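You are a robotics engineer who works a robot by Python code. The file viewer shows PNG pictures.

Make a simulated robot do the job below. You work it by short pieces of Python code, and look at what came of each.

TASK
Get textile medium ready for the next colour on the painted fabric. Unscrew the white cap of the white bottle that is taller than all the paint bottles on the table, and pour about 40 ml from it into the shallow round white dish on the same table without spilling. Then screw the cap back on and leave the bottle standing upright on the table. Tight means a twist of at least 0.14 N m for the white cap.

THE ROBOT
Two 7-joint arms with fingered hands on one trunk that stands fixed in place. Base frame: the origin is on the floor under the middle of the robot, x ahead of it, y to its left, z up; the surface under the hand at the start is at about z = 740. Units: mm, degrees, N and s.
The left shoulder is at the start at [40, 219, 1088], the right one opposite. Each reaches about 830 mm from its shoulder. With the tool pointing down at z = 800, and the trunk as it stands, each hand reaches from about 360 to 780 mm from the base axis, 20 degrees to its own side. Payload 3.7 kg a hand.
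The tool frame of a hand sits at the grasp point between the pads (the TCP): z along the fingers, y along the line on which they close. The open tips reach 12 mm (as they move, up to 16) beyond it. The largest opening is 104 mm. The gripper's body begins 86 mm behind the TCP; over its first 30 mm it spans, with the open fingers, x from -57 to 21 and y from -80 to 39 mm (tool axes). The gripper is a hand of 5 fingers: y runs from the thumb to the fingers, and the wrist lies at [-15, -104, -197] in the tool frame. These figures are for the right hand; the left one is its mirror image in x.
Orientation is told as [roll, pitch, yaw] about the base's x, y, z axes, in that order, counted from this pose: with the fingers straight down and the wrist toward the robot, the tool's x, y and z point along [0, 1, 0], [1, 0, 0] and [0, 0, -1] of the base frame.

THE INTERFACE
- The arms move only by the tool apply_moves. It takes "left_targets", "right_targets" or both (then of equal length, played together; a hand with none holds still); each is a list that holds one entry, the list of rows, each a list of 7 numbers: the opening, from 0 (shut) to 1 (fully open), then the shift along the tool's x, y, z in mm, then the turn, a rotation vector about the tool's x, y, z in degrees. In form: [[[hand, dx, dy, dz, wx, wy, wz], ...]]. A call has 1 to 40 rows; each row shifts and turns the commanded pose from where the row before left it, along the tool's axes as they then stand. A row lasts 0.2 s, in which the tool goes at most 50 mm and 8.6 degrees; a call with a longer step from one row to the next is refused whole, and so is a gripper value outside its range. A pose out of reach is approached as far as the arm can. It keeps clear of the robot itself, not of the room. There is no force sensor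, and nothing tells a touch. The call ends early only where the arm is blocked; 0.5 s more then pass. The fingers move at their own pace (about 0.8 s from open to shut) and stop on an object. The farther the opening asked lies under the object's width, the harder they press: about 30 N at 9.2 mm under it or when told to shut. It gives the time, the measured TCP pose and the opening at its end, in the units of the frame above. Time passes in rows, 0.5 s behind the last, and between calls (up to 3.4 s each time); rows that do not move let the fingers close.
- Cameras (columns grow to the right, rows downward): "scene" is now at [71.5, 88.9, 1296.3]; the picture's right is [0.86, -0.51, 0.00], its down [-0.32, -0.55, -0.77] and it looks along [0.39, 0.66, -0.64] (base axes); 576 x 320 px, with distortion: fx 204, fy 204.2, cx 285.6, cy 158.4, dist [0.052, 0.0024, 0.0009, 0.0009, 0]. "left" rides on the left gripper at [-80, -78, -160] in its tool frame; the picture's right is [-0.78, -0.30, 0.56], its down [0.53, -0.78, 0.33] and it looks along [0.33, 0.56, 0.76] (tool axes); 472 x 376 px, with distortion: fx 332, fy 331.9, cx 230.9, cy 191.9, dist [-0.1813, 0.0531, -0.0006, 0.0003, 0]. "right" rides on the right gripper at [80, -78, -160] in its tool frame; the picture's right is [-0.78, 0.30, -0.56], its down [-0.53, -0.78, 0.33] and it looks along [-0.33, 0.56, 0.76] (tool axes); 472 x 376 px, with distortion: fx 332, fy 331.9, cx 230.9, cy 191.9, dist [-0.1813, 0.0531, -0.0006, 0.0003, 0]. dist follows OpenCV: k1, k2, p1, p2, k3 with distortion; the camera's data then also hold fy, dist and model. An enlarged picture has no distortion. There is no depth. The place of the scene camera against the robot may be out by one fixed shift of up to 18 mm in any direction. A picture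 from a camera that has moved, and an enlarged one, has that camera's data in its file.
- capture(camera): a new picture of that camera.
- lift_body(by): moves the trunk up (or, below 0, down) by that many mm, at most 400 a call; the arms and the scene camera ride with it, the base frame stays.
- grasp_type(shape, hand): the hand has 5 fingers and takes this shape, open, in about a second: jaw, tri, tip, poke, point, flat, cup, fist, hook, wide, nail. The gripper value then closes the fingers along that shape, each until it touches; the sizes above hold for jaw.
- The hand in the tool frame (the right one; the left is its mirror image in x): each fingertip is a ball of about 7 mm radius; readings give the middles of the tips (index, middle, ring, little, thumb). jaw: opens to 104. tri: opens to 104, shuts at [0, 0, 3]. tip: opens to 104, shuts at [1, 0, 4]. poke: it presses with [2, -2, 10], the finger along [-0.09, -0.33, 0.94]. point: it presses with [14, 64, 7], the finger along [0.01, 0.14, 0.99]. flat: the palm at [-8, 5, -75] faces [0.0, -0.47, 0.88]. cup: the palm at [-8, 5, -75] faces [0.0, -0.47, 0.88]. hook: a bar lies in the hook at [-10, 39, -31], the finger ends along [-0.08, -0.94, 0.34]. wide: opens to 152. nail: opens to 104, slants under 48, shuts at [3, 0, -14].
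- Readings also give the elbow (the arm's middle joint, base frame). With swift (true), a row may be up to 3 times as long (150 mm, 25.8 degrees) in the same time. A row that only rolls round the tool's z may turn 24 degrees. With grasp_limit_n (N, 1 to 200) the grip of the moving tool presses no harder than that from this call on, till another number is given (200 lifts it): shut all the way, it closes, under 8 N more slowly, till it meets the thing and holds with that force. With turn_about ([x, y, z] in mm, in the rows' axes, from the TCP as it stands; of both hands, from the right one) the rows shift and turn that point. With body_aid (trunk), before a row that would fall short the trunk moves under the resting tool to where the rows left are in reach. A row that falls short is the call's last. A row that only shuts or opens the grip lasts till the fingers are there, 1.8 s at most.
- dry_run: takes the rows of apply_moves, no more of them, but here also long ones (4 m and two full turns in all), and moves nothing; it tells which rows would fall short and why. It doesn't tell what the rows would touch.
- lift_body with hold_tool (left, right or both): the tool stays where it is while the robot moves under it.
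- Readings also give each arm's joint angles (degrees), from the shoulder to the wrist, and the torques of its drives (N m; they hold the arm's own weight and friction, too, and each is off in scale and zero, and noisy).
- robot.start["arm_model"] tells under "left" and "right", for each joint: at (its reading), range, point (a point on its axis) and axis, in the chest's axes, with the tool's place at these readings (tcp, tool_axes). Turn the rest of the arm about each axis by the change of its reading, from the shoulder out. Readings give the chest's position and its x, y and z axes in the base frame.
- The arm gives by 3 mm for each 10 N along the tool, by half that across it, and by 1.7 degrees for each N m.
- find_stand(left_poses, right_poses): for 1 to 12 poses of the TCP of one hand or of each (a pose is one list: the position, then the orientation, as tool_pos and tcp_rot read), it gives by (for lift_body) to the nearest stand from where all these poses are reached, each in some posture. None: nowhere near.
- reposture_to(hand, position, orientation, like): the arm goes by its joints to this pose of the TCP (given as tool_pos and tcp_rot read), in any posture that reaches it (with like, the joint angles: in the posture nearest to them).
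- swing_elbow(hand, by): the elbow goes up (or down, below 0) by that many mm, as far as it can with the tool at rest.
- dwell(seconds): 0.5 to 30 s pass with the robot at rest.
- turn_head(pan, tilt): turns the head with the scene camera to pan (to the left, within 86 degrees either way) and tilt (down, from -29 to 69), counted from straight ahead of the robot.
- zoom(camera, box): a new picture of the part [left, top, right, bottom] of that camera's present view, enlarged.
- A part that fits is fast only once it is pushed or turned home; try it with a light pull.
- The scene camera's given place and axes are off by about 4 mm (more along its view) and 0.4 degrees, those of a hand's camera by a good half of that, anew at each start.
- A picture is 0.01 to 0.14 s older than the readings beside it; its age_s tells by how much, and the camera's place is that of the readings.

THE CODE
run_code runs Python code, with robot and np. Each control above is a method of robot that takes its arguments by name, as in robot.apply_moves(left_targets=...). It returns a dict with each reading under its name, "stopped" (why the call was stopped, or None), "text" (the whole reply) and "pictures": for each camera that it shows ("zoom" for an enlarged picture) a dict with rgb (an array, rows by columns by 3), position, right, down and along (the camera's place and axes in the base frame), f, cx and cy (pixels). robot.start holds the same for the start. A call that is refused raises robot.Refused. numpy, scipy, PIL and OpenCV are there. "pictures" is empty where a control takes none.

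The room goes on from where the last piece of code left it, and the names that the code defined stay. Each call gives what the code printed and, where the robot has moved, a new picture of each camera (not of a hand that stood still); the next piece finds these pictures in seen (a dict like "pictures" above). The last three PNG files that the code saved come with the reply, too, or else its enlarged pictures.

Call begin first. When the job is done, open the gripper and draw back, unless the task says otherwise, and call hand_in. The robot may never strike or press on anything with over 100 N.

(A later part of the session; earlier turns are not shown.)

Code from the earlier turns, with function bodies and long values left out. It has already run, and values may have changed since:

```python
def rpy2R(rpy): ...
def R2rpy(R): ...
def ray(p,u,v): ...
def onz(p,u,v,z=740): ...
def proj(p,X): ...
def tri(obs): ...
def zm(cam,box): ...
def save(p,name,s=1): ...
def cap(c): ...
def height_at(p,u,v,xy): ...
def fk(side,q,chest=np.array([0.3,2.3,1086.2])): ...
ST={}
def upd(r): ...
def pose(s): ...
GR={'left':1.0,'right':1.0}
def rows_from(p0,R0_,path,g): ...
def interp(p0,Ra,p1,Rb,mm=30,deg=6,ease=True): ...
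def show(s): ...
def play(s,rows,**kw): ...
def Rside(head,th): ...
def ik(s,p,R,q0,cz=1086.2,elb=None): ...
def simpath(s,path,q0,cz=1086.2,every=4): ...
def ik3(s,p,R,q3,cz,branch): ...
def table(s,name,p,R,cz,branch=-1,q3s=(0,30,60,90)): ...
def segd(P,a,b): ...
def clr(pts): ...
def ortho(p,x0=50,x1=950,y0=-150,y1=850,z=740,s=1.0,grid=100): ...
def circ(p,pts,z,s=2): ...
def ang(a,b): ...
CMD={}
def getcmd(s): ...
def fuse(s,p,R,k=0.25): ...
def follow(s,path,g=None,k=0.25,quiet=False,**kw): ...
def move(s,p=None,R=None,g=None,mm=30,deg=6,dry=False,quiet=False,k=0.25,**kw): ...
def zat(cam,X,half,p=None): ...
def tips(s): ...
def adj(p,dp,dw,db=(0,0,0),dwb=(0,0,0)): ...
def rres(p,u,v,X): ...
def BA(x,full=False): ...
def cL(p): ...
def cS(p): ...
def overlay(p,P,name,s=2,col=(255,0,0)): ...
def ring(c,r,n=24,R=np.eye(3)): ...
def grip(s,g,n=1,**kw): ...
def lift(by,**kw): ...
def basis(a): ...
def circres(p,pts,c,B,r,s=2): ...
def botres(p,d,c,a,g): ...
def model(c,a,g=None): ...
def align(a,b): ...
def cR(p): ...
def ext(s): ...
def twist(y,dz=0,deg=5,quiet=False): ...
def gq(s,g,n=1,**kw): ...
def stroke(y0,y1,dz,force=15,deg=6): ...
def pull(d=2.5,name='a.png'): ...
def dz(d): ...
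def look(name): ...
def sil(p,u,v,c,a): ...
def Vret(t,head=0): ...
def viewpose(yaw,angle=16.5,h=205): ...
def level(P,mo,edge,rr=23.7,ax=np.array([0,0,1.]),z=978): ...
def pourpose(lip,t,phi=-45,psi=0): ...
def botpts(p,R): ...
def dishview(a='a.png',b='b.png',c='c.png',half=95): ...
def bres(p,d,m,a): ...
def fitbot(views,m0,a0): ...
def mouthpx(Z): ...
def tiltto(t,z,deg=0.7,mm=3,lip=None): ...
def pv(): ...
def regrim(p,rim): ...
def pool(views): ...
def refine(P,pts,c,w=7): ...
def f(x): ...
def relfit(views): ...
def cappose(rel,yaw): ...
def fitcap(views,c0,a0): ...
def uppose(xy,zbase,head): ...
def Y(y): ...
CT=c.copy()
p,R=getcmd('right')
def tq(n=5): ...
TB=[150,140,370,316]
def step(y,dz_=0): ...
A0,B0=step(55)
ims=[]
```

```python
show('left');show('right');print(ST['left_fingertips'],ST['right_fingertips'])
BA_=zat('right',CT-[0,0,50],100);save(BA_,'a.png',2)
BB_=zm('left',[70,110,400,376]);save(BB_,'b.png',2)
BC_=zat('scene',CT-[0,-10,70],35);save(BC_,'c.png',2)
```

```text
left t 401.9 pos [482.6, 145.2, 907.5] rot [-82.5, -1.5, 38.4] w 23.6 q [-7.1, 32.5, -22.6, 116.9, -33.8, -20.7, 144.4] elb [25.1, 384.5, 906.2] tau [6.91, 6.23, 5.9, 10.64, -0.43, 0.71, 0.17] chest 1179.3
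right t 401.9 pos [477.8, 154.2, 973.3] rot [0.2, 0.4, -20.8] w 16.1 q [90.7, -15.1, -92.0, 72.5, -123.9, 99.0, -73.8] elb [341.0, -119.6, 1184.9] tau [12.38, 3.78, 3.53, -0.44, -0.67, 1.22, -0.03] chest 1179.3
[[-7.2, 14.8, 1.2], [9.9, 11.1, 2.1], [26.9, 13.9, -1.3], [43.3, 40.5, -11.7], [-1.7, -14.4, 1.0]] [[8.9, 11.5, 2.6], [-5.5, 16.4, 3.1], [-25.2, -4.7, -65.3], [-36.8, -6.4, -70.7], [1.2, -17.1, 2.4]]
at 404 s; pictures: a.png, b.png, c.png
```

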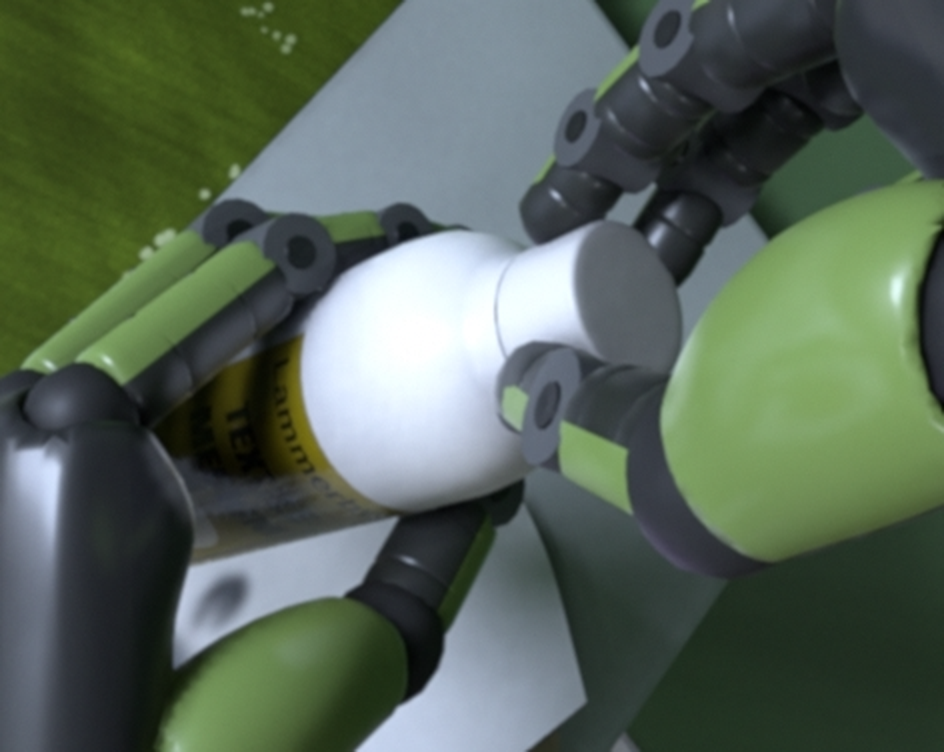

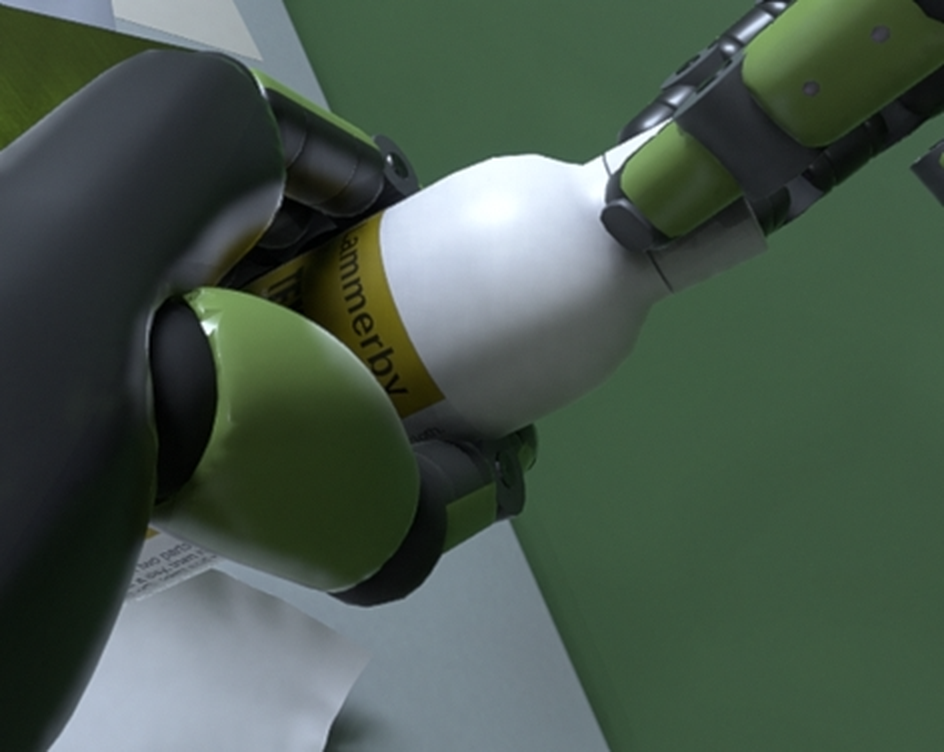

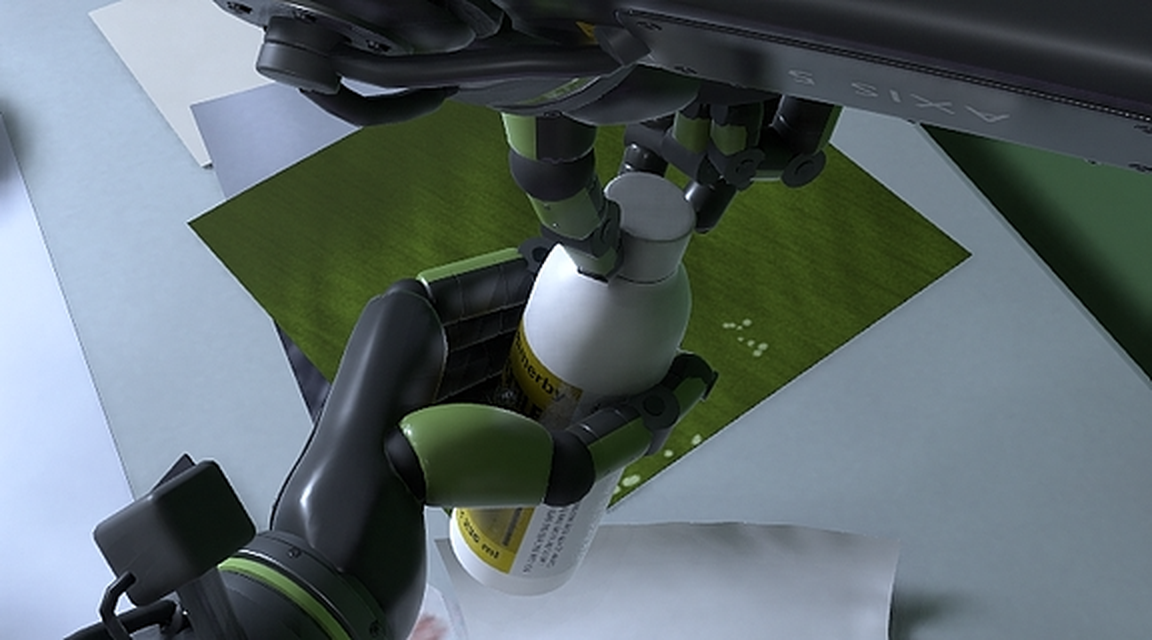

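```python
b1=dict(top=[(575,270),(583,235),(607,221),(650,250),(680,310),(675,365),(590,335)],cb=[(496,310),(502,272),(525,250),(503,350)],l1=[(302,335),(305,400),(330,460),(385,510)])
b2=dict(cb=[(603,157),(608,175),(652,255),(672,292)],top=[(742,197),(766,243)],l1=[(383,212),(385,265),(410,340),(445,397)])
b3=dict(top=[(605,195),(640,173),(680,190),(695,220),(660,242),(625,232)],cb=[(620,278),(650,283),(678,268)],l1=[(521,322),(540,362),(582,390)],l2=[(455,515),(470,550),(510,572)])
c,a=fitcap([(cR(BA_),b1,0.4,1),(cL(BB_),b2,0.3,1.5),(cS(BC_),b3,0.6,5)],CT,np.array([0.2,-0.2,1.]))
print(np.degrees(np.arccos(a[2])))
for s in('left','right'):
    p,R=pose(s);print(s,R.T@(c-p),R.T@a)
    for q in tips(s):
        w=q-c;t=w@a;print('  ',round(t,1),(R.T@(w-t*a)),np.linalg.norm(w-t*a).round(1))
overlay(cR(BA_),model(c,a),'a.png');overlay(cS(BC_),model(c,a),'b.png')
```

```text
chi2 24.4 49 top [476.57 150.86 978.88] tilt [  6.26 -14.39] [-0.18  0.08 -0.6   0.51  1.14  2.05 -6.37 -0.65 -0.87]
15.896048435925954
left [-69.71   0.65 -17.43] [-0.99 -0.05  0.14]
   -60.0 [ 3.18 11.43 26.83] 29.3
   -76.6 [ 3.82  6.98 30.  ] 31.0
   -94.0 [ 3.59  8.99 28.98] 30.6
   -112.9 [ 1.33 34.74 21.16] 40.7
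   -64.1 [  4.58 -17.95  27.19] 32.9
right [-3.54 -0.01 -5.6 ] [-0.19  0.18 -0.96]
   -8.2 [10.87 13.01  0.32] 17.0
   -5.0 [-2.92 17.32  3.9 ] 18.0
   60.8 [ -9.93 -15.92  -1.06] 18.8
   68.0 [-20.16 -18.94   0.4 ] 27.7
   -11.8 [  2.47 -14.92  -3.35] 15.5
at 404 s; pictures: a.png, b.png
```

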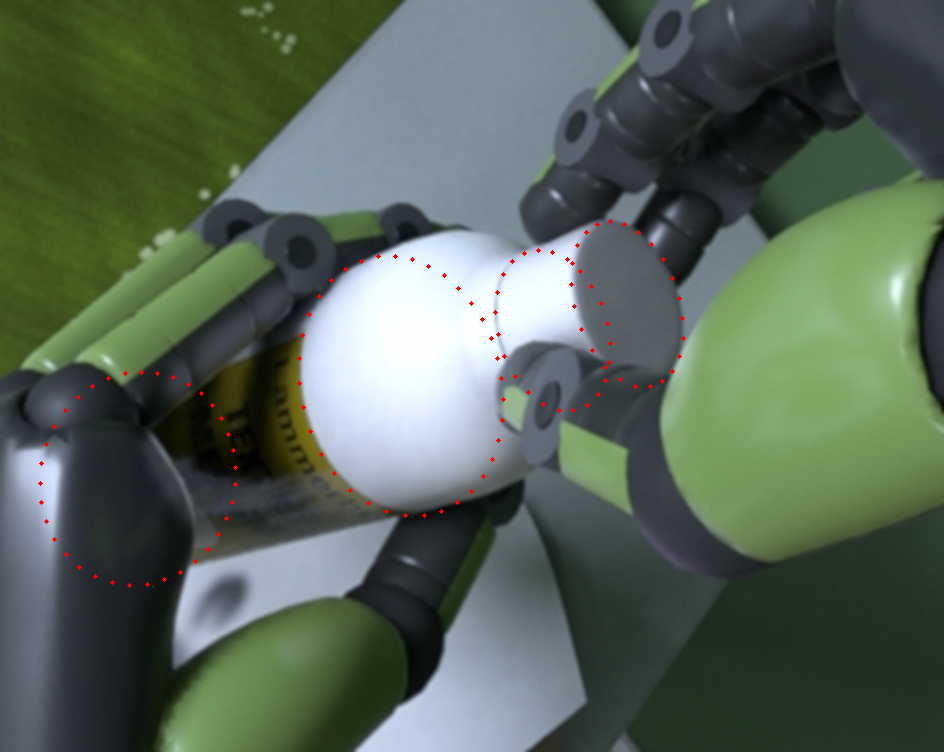

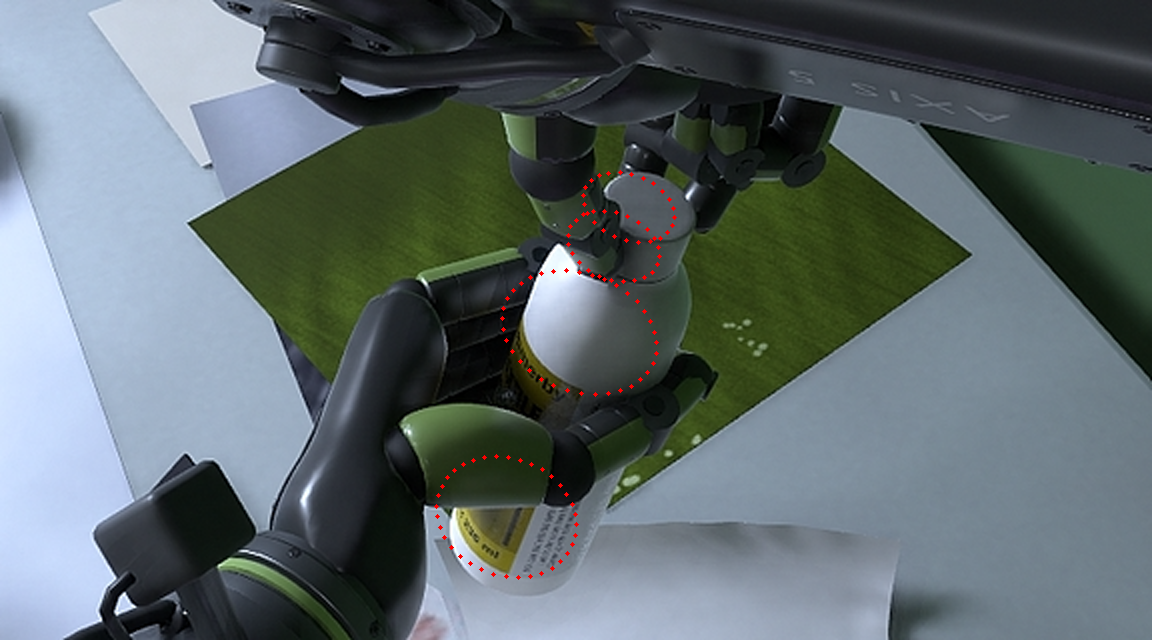

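```python
gq('right',0.0,2,grasp_limit_n=30)
grip('left',0.25);grip('left',0.4);grip('left',0.65);grip('left',1.0);show('right');print(ST['right_fingertips'])
BA_=zat('right',CT-[0,0,50],100);save(BA_,'a.png',2)
BB_=zm('left',[70,110,400,376]);save(BB_,'b.png',2)
BC_=zat('scene',CT-[0,-10,70],35);save(BC_,'c.png',2)
```

```text
left t 406.0 pos [485.0, 146.1, 908.0] rot [-82.7, -1.4, 38.1] w 27.2 q [-6.8, 32.8, -22.6, 116.6, -33.3, -20.3, 144.6] elb [25.5, 382.1, 909.7] tau [6.42, 6.55, 4.71, 10.98, -0.42, 0.59, -0.03] chest 1179.3
[[-6.9, 17.8, 2.8], [11.6, 13.6, 2.2], [26.4, 15.0, -0.5], [43.3, 43.3, -12.5], [0.5, -16.5, 0.5]]
left t 407.4 pos [483.3, 146.4, 909.0] rot [-82.6, -1.4, 37.9] w 43.8 q [-6.9, 33.2, -22.7, 116.9, -33.0, -20.5, 144.5] elb [29.4, 384.8, 909.7] tau [5.73, 6.11, 3.81, 9.03, -0.43, 0.63, -0.09] chest 1179.3
[[-5.7, 27.0, 4.2], [10.4, 27.8, 4.3], [27.4, 28.7, 0.0], [42.0, 30.3, -12.0], [-1.1, -29.5, 3.1]]
left t 408.2 pos [483.4, 146.4, 909.0] rot [-82.6, -1.4, 37.9] w 66.2 q [-6.8, 33.2, -22.7, 116.9, -33.1, -20.5, 144.5] elb [29.4, 384.8, 909.7] tau [5.55, 5.06, 4.09, 9.06, -0.43, 0.64, -0.12] chest 1179.3
[[-5.6, 40.9, 4.3], [11.3, 40.0, 3.9], [26.7, 40.8, -0.5], [43.3, 41.6, -11.3], [0.1, -42.3, 2.3]]
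left t 413.4 pos [483.4, 146.4, 909.0] rot [-82.6, -1.4, 37.9] w 96.7 q [-6.9, 33.2, -22.7, 116.9, -33.1, -20.5, 144.5] elb [29.4, 384.8, 909.7] tau [5.28, 5.61, 3.68, 8.87, -0.51, 0.65, -0.09] chest 1179.3
[[-6.2, 58.9, 3.4], [10.8, 59.4, 3.6], [28.2, 59.0, -0.2], [42.3, 56.6, -18.7], [-0.4, -58.3, 1.7]]
right t 413.4 pos [477.5, 153.4, 971.5] rot [-0.1, -0.1, -20.9] w 14.4 q [90.6, -15.1, -92.4, 72.6, -124.1, 99.1, -73.6] elb [339.4, -117.4, 1179.9] tau [13.48, 0.13, 4.92, 0.29, -0.63, 0.31, 0.03] chest 1179.3
[[11.3, 12.0, 3.5], [-13.2, 17.3, 3.4], [-25.2, -4.7, -65.3], [-36.8, -6.4, -70.7], [4.3, -11.6, 2.0]]
at 417 s; pictures: scene, right, left, a.png, b.png, c.png
```

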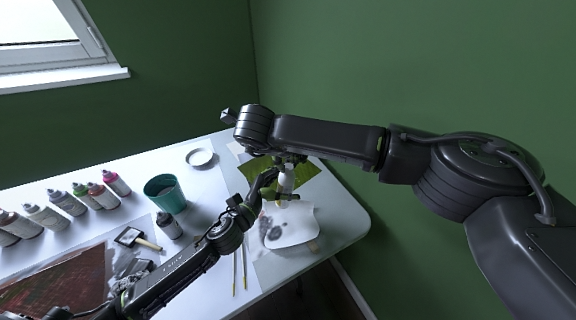

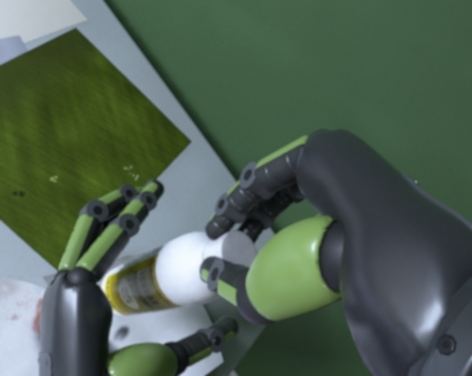

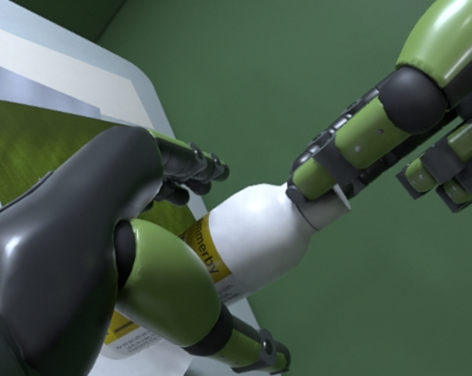

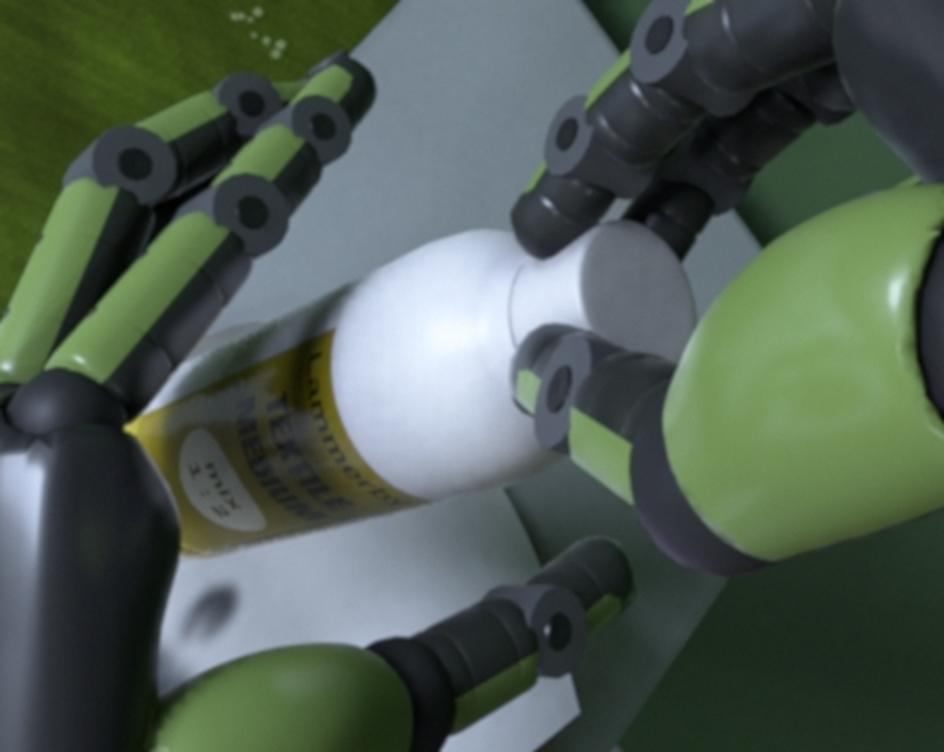

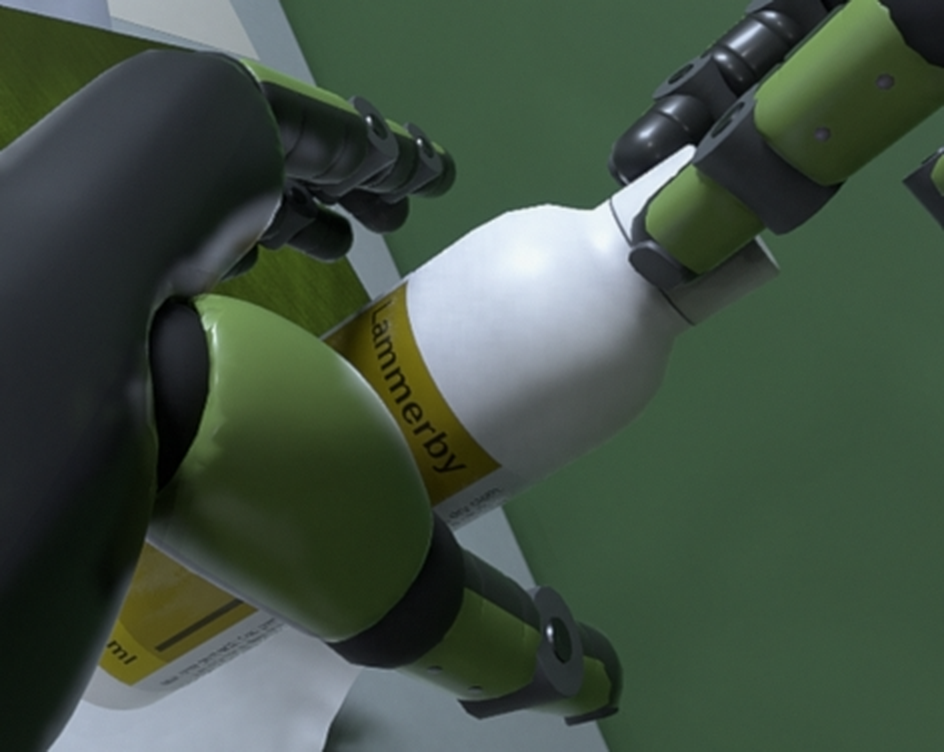

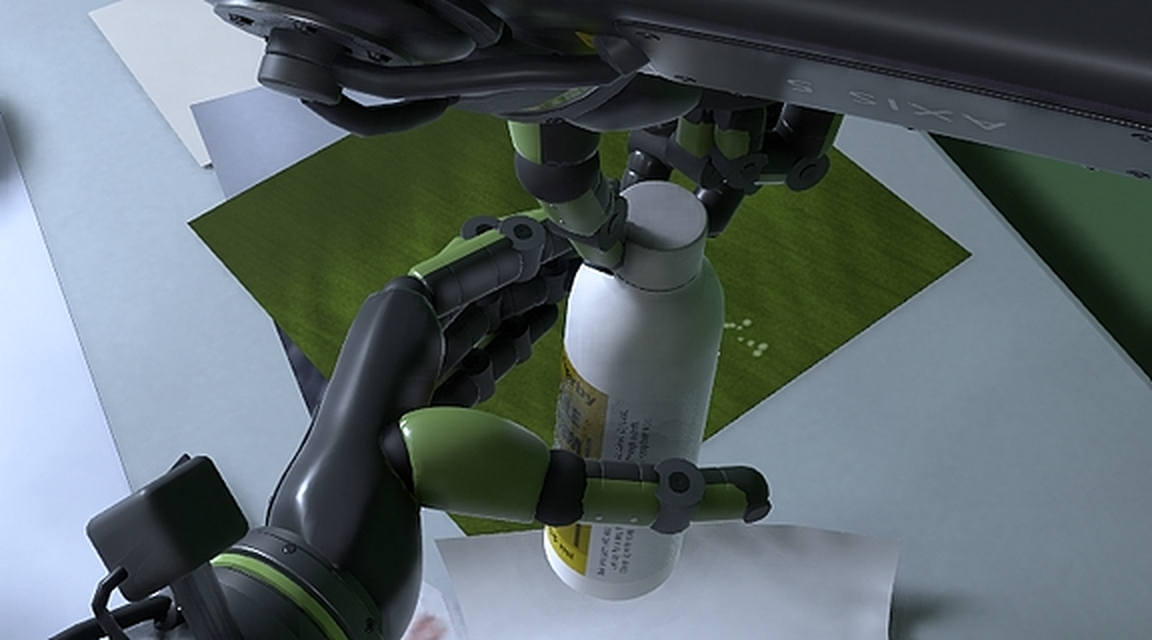

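```python
b1=dict(top=[(582,270),(592,238),(620,221),(660,240),(690,290),(695,325),(595,325)],cb=[(511,305),(522,268)],l1=[(332,332),(335,400),(365,460),(420,500)])
b2=dict(cb=[(610,200),(622,228),(665,293),(695,324)],top=[(693,146),(779,270),(757,238)],l1=[(408,281),(412,330),(445,400),(500,466)],l2=[(98,665),(131,686)])
b3=dict(top=[(625,195),(660,180),(695,192),(707,220),(690,245),(655,250),(630,240)],cb=[(620,275),(650,291),(685,286),(700,270)],l1=[(563,345),(578,375),(608,393)],l2=[(548,540),(562,560),(587,576)])
def cS2(p): return adj(cS(p),[-6.5,-0.7,0],[0,0,0])
c,a=fitcap([(cR(BA_),b1,0.4,1),(cL(BB_),b2,0.3,1.2),(cS2(BC_),b3,0.6,2)],CT,np.array([0.05,-0.1,1.]))
def sidegrasp(c,a,s,head,th,zaxis):
    R=align(np.array([0,0,1.]),a)@Rside(head,th);return c-a*s-R[:,2]*zaxis,R
pg,Rg3=sidegrasp(c,a,72,-52,4,2.0);print(pg,R2rpy(Rg3),getcmd('left')[0])
move('left',pg,Rg3,dry=True)
overlay(cR(BA_),model(c,a),'a.png');overlay(cL(BB_),model(c,a),'b.png');overlay(cS2(BC_),model(c,a),'c.png')
```

```text
chi2 102.8 52 top [475.97 148.29 977.59] tilt [ 4.16 -4.85] [  0.82   0.57   0.18  -1.24  -0.55   2.04  -1.59  -0.7  -10.17]
[469.54 155.94 906.4 ] [-79.6    0.29  38.02] [483.04 146.81 908.98]
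every row is in reach
left fingertips at the last pose, as now bent (base frame): [[519.0, 190.0, 911.0], [518.0, 191.0, 894.0], [513.0, 197.0, 878.0], [498.0, 212.0, 867.0], [424.0, 119.0, 906.0]]
at 420 s; pictures: scene, a.png, b.png, c.png
```

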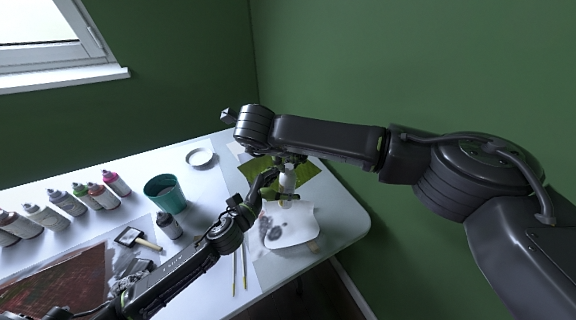

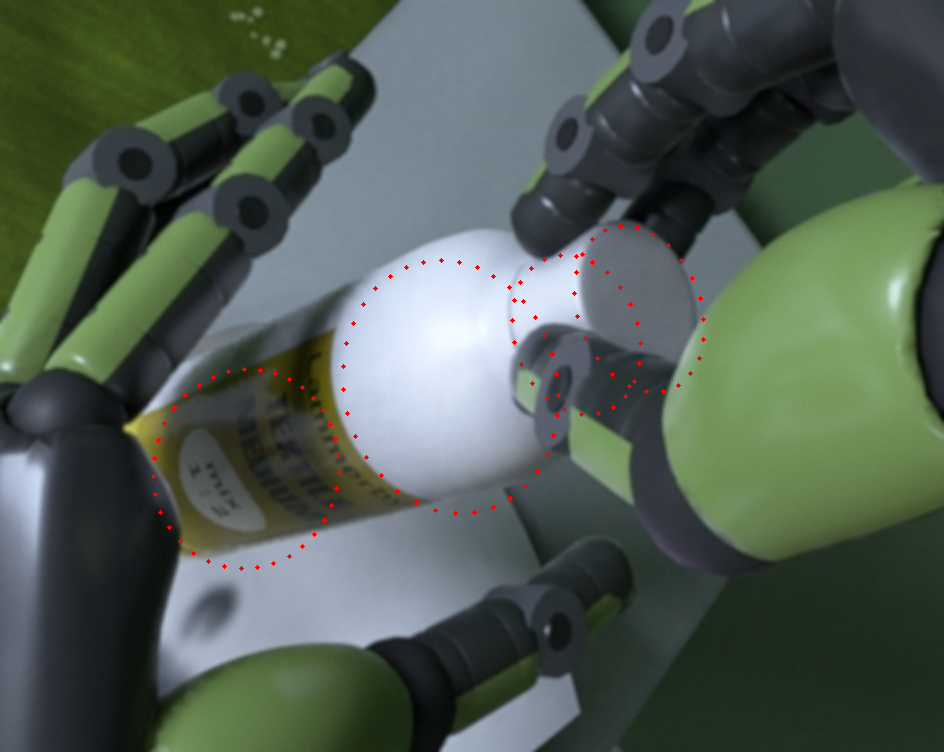

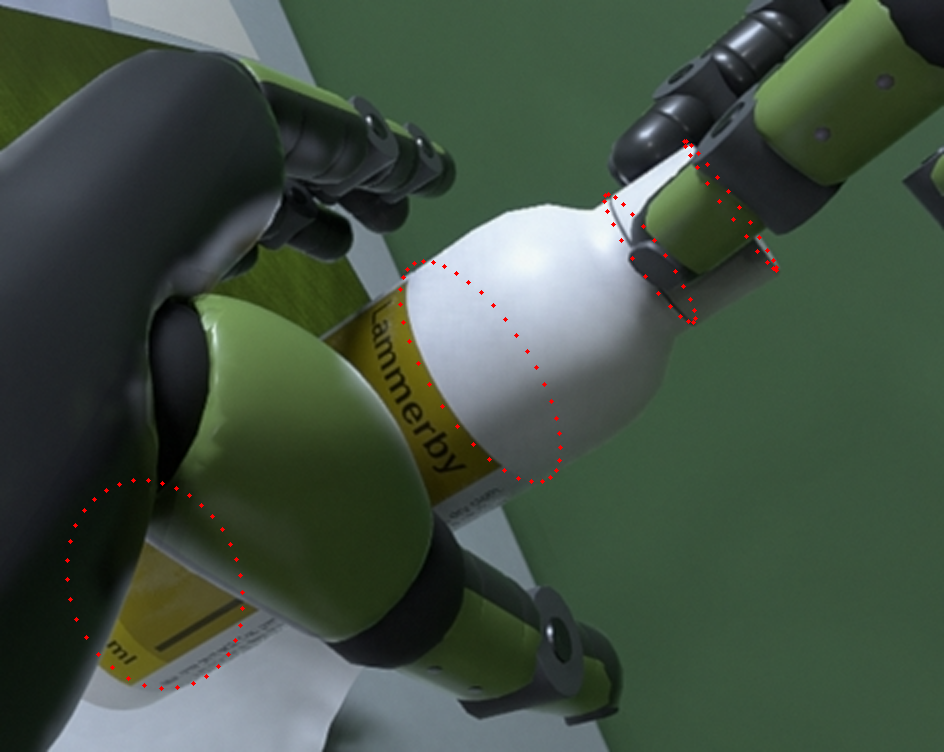

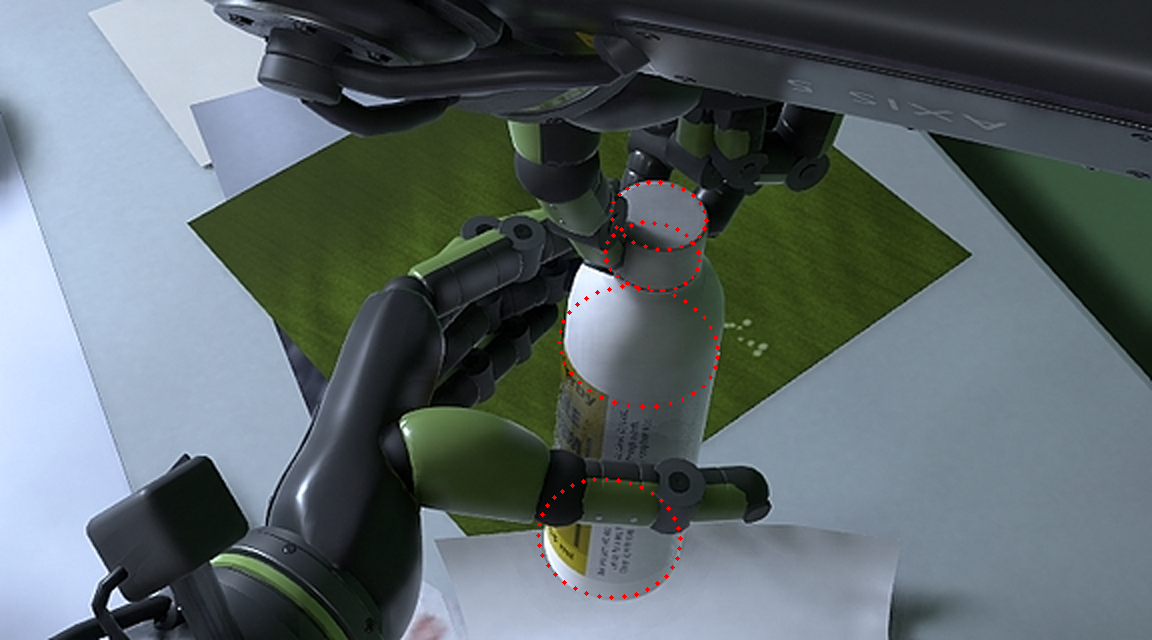

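```python
move('left',pg,Rg3,g=0.68,mm=8,deg=2,k=0.1);print(ST['left_fingertips'],ST['right_fingertips'])
BA_=zat('right',CT-[0,0,50],100);overlay(cR(BA_),np.vstack([model(c,a),tips('left')]),'a.png')
BB_=zm('left',[70,110,400,376]);overlay(cL(BB_),model(c,a),'b.png')
BC_=zat('scene',CT-[0,-10,70],35);overlay(cS2(BC_),np.vstack([model(c,a),tips('left')]),'c.png')
```

```text
left t 423.1 pos [469.7, 157.1, 905.9] rot [-79.9, 0.3, 38.0] w 73.0 q [-8.6, 37.9, -23.1, 120.5, -29.2, -24.2, 144.0] elb [19.4, 410.4, 923.6] tau [5.24, 5.53, 4.6, 9.18, -0.51, 0.71, -0.08] chest 1179.2
[[-7.1, 41.2, 4.5], [10.7, 41.9, 4.4], [26.8, 42.9, -0.6], [42.6, 44.0, -14.3], [-0.1, -43.6, 2.5]] [[7.9, 6.0, 1.9], [-11.9, 14.9, 1.6], [-25.3, -3.8, -66.0], [-36.8, -6.4, -70.7], [5.3, -10.9, 1.5]]
at 423 s; pictures: scene, left, a.png, b.png, c.png
```

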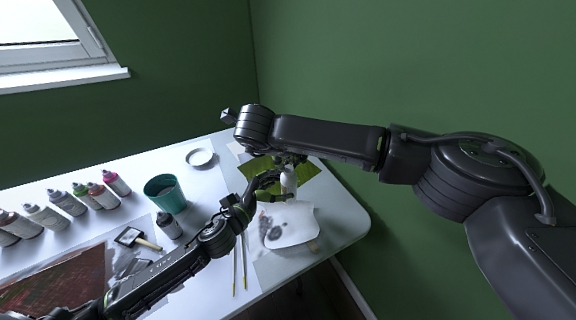

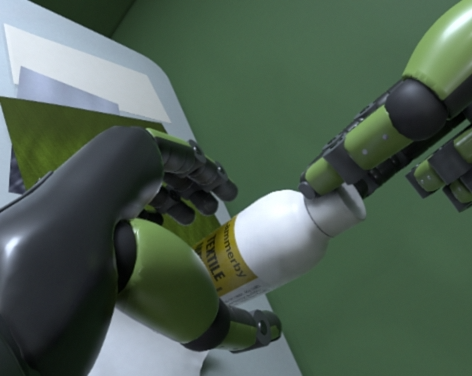

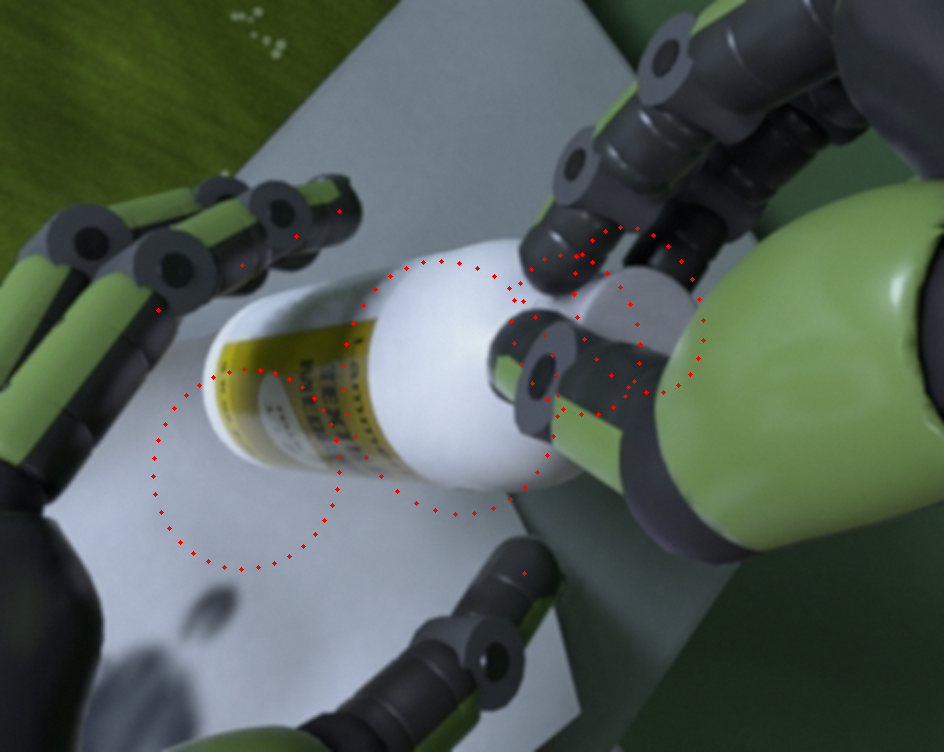

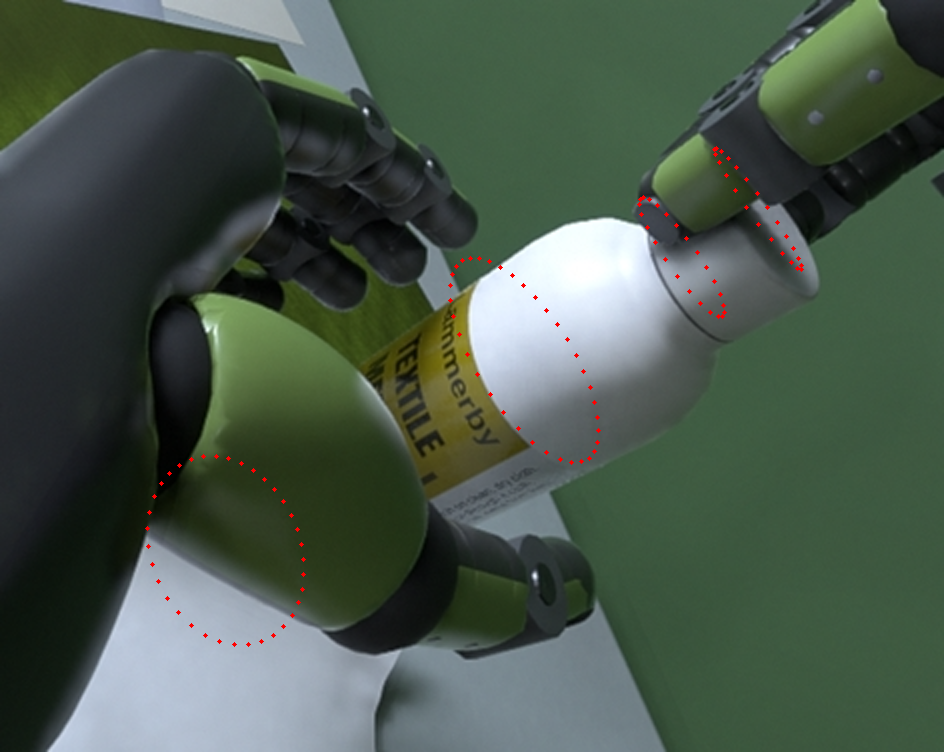

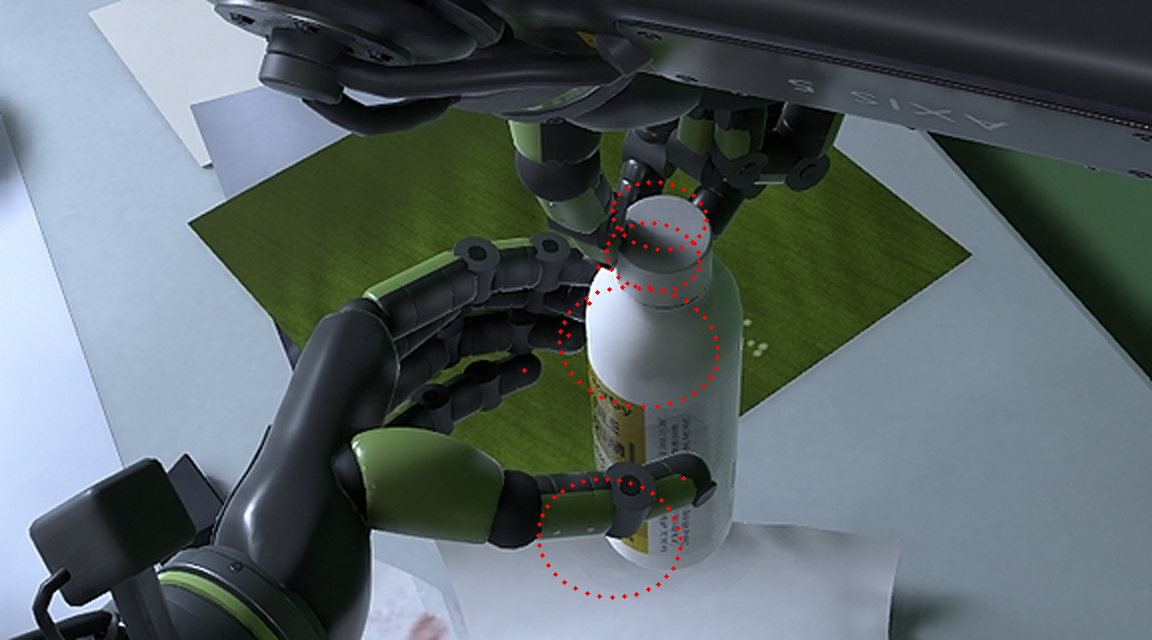

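```python
GR['left']=0
r=play('left',[[0.68,0,0,17,0,0,0],[0.55,0,0,0,0,0,0],[0,0,0,0,0,0,0]],grasp_limit_n=30)
p,R=getcmd('left');CMD['left']=(p+R[:,2]*17,R)
show('left');show('right');print(ST['left_fingertips'],ST['right_fingertips'])
BA_=zat('right',CT-[0,0,50],100);save(BA_,'a.png',2)
BB_=zm('left',[70,110,400,376]);save(BB_,'b.png',2)
BC_=zat('scene',CT-[0,-10,70],35);save(BC_,'c.png',2)
```

```text
left t 427.7 pos [480.5, 144.2, 902.8] rot [-79.8, 0.2, 38.0] w 15.1 q [-5.1, 36.7, -26.3, 118.6, -30.5, -25.6, 144.7] elb [34.8, 402.4, 920.7] tau [4.87, 5.44, 4.18, 8.72, -0.47, 0.72, 0.0] chest 1177.2
right t 427.7 pos [477.9, 152.7, 972.8] rot [0.0, -0.1, -20.9] w 0.0 q [90.7, -15.0, -92.3, 72.6, -124.0, 99.2, -73.7] elb [343.0, -118.0, 1181.0] tau [12.91, 0.33, 4.47, 0.21, -0.52, 0.3, 0.03] chest 1177.2
[[-5.2, 6.0, 2.4], [11.0, 12.8, 3.1], [26.9, 23.2, 0.3], [43.1, 20.7, -12.7], [-1.2, -17.5, 1.3]] [[9.1, 2.4, 4.4], [-9.0, 2.5, 1.7], [-25.2, -4.8, -64.7], [-36.8, -5.6, -71.0], [0.1, 1.3, 1.6]]
at 428 s; pictures: scene, right, left, a.png, b.png, c.png
```

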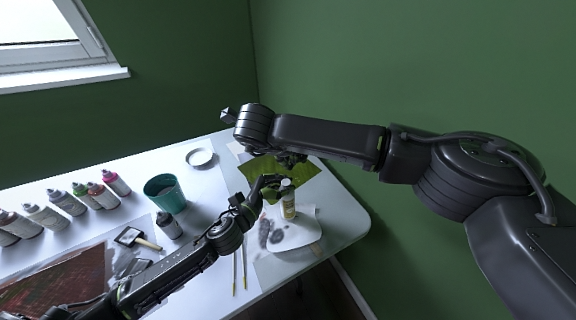

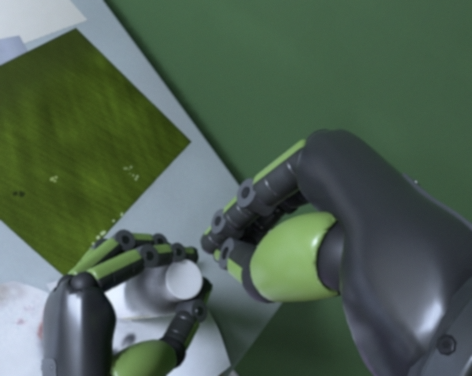

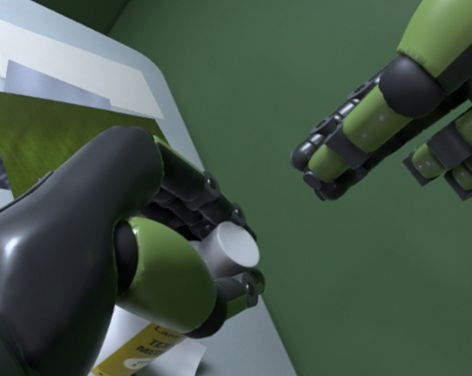

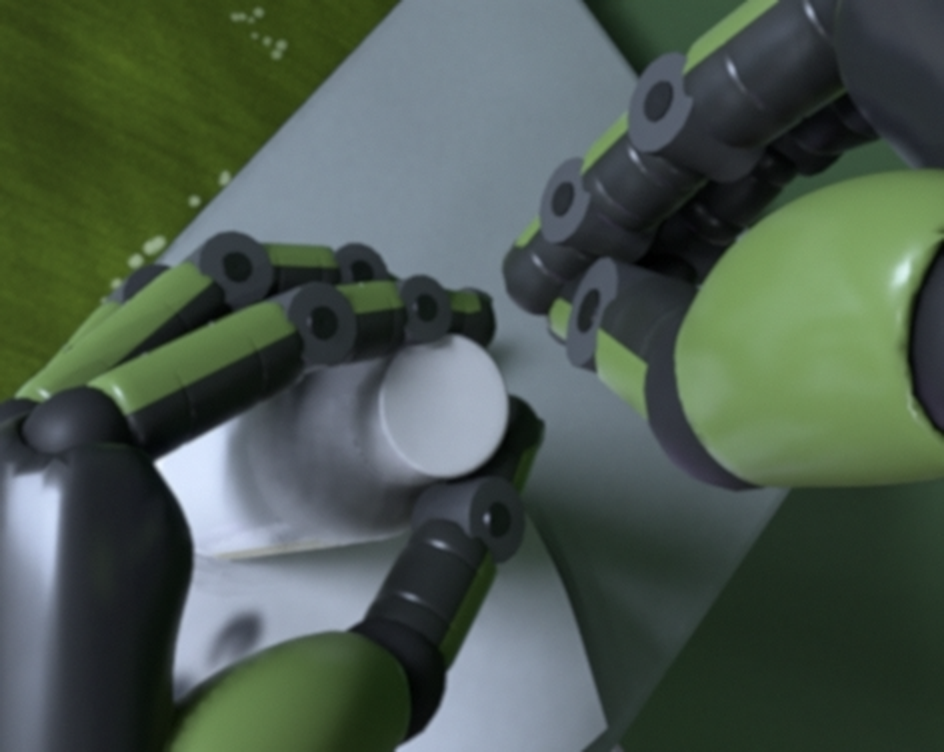

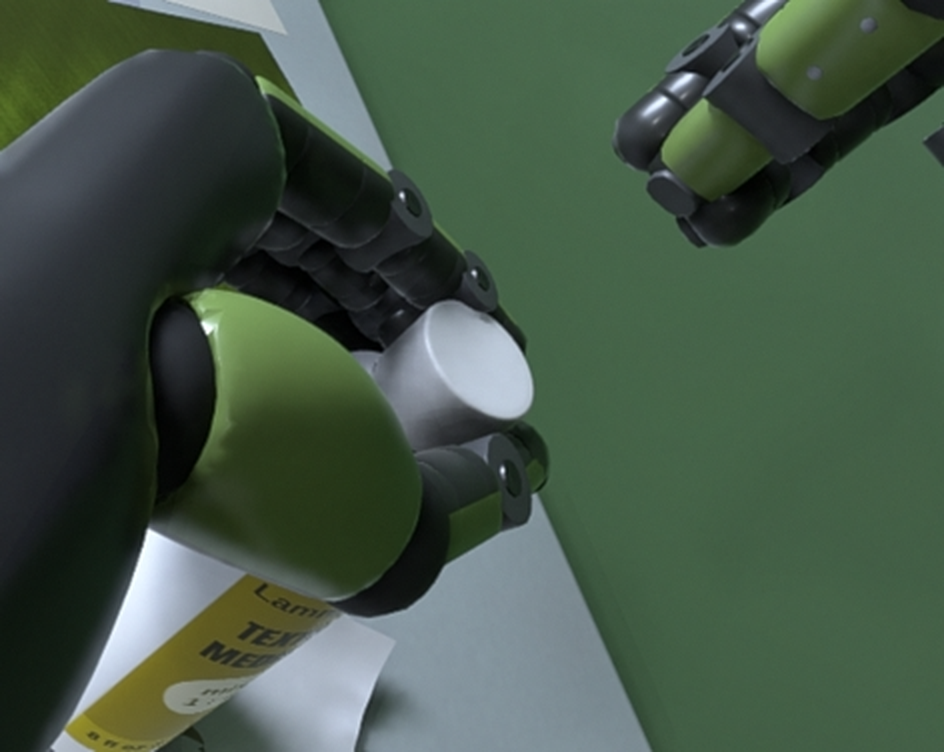

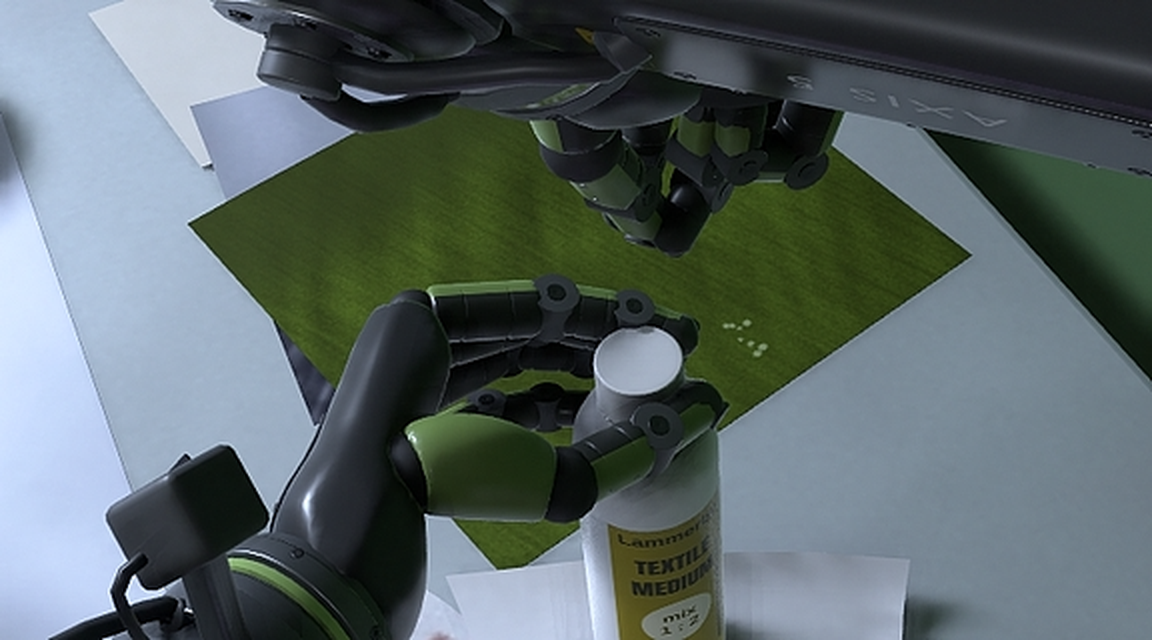

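```python
show('left');print(ST['left_fingertips'])
CA=zm('scene',[235,165,345,265]);save(CA,'a.png',2)
CB=zm('left',[40,180,290,376]);save(CB,'b.png',2)
CC=zm('right',[0,200,250,376]);save(CC,'c.png',2)
```

```text
left t 427.7 pos [480.5, 144.2, 902.8] rot [-79.8, 0.2, 38.0] w 15.1 q [-5.1, 36.7, -26.3, 118.6, -30.5, -25.6, 144.7] elb [34.8, 402.4, 920.7] tau [4.87, 5.44, 4.18, 8.72, -0.47, 0.72, 0.0] chest 1177.2
[[-5.2, 6.0, 2.4], [11.0, 12.8, 3.1], [26.9, 23.2, 0.3], [43.1, 20.7, -12.7], [-1.2, -17.5, 1.3]]
at 428 s; pictures: a.png, b.png, c.png
```

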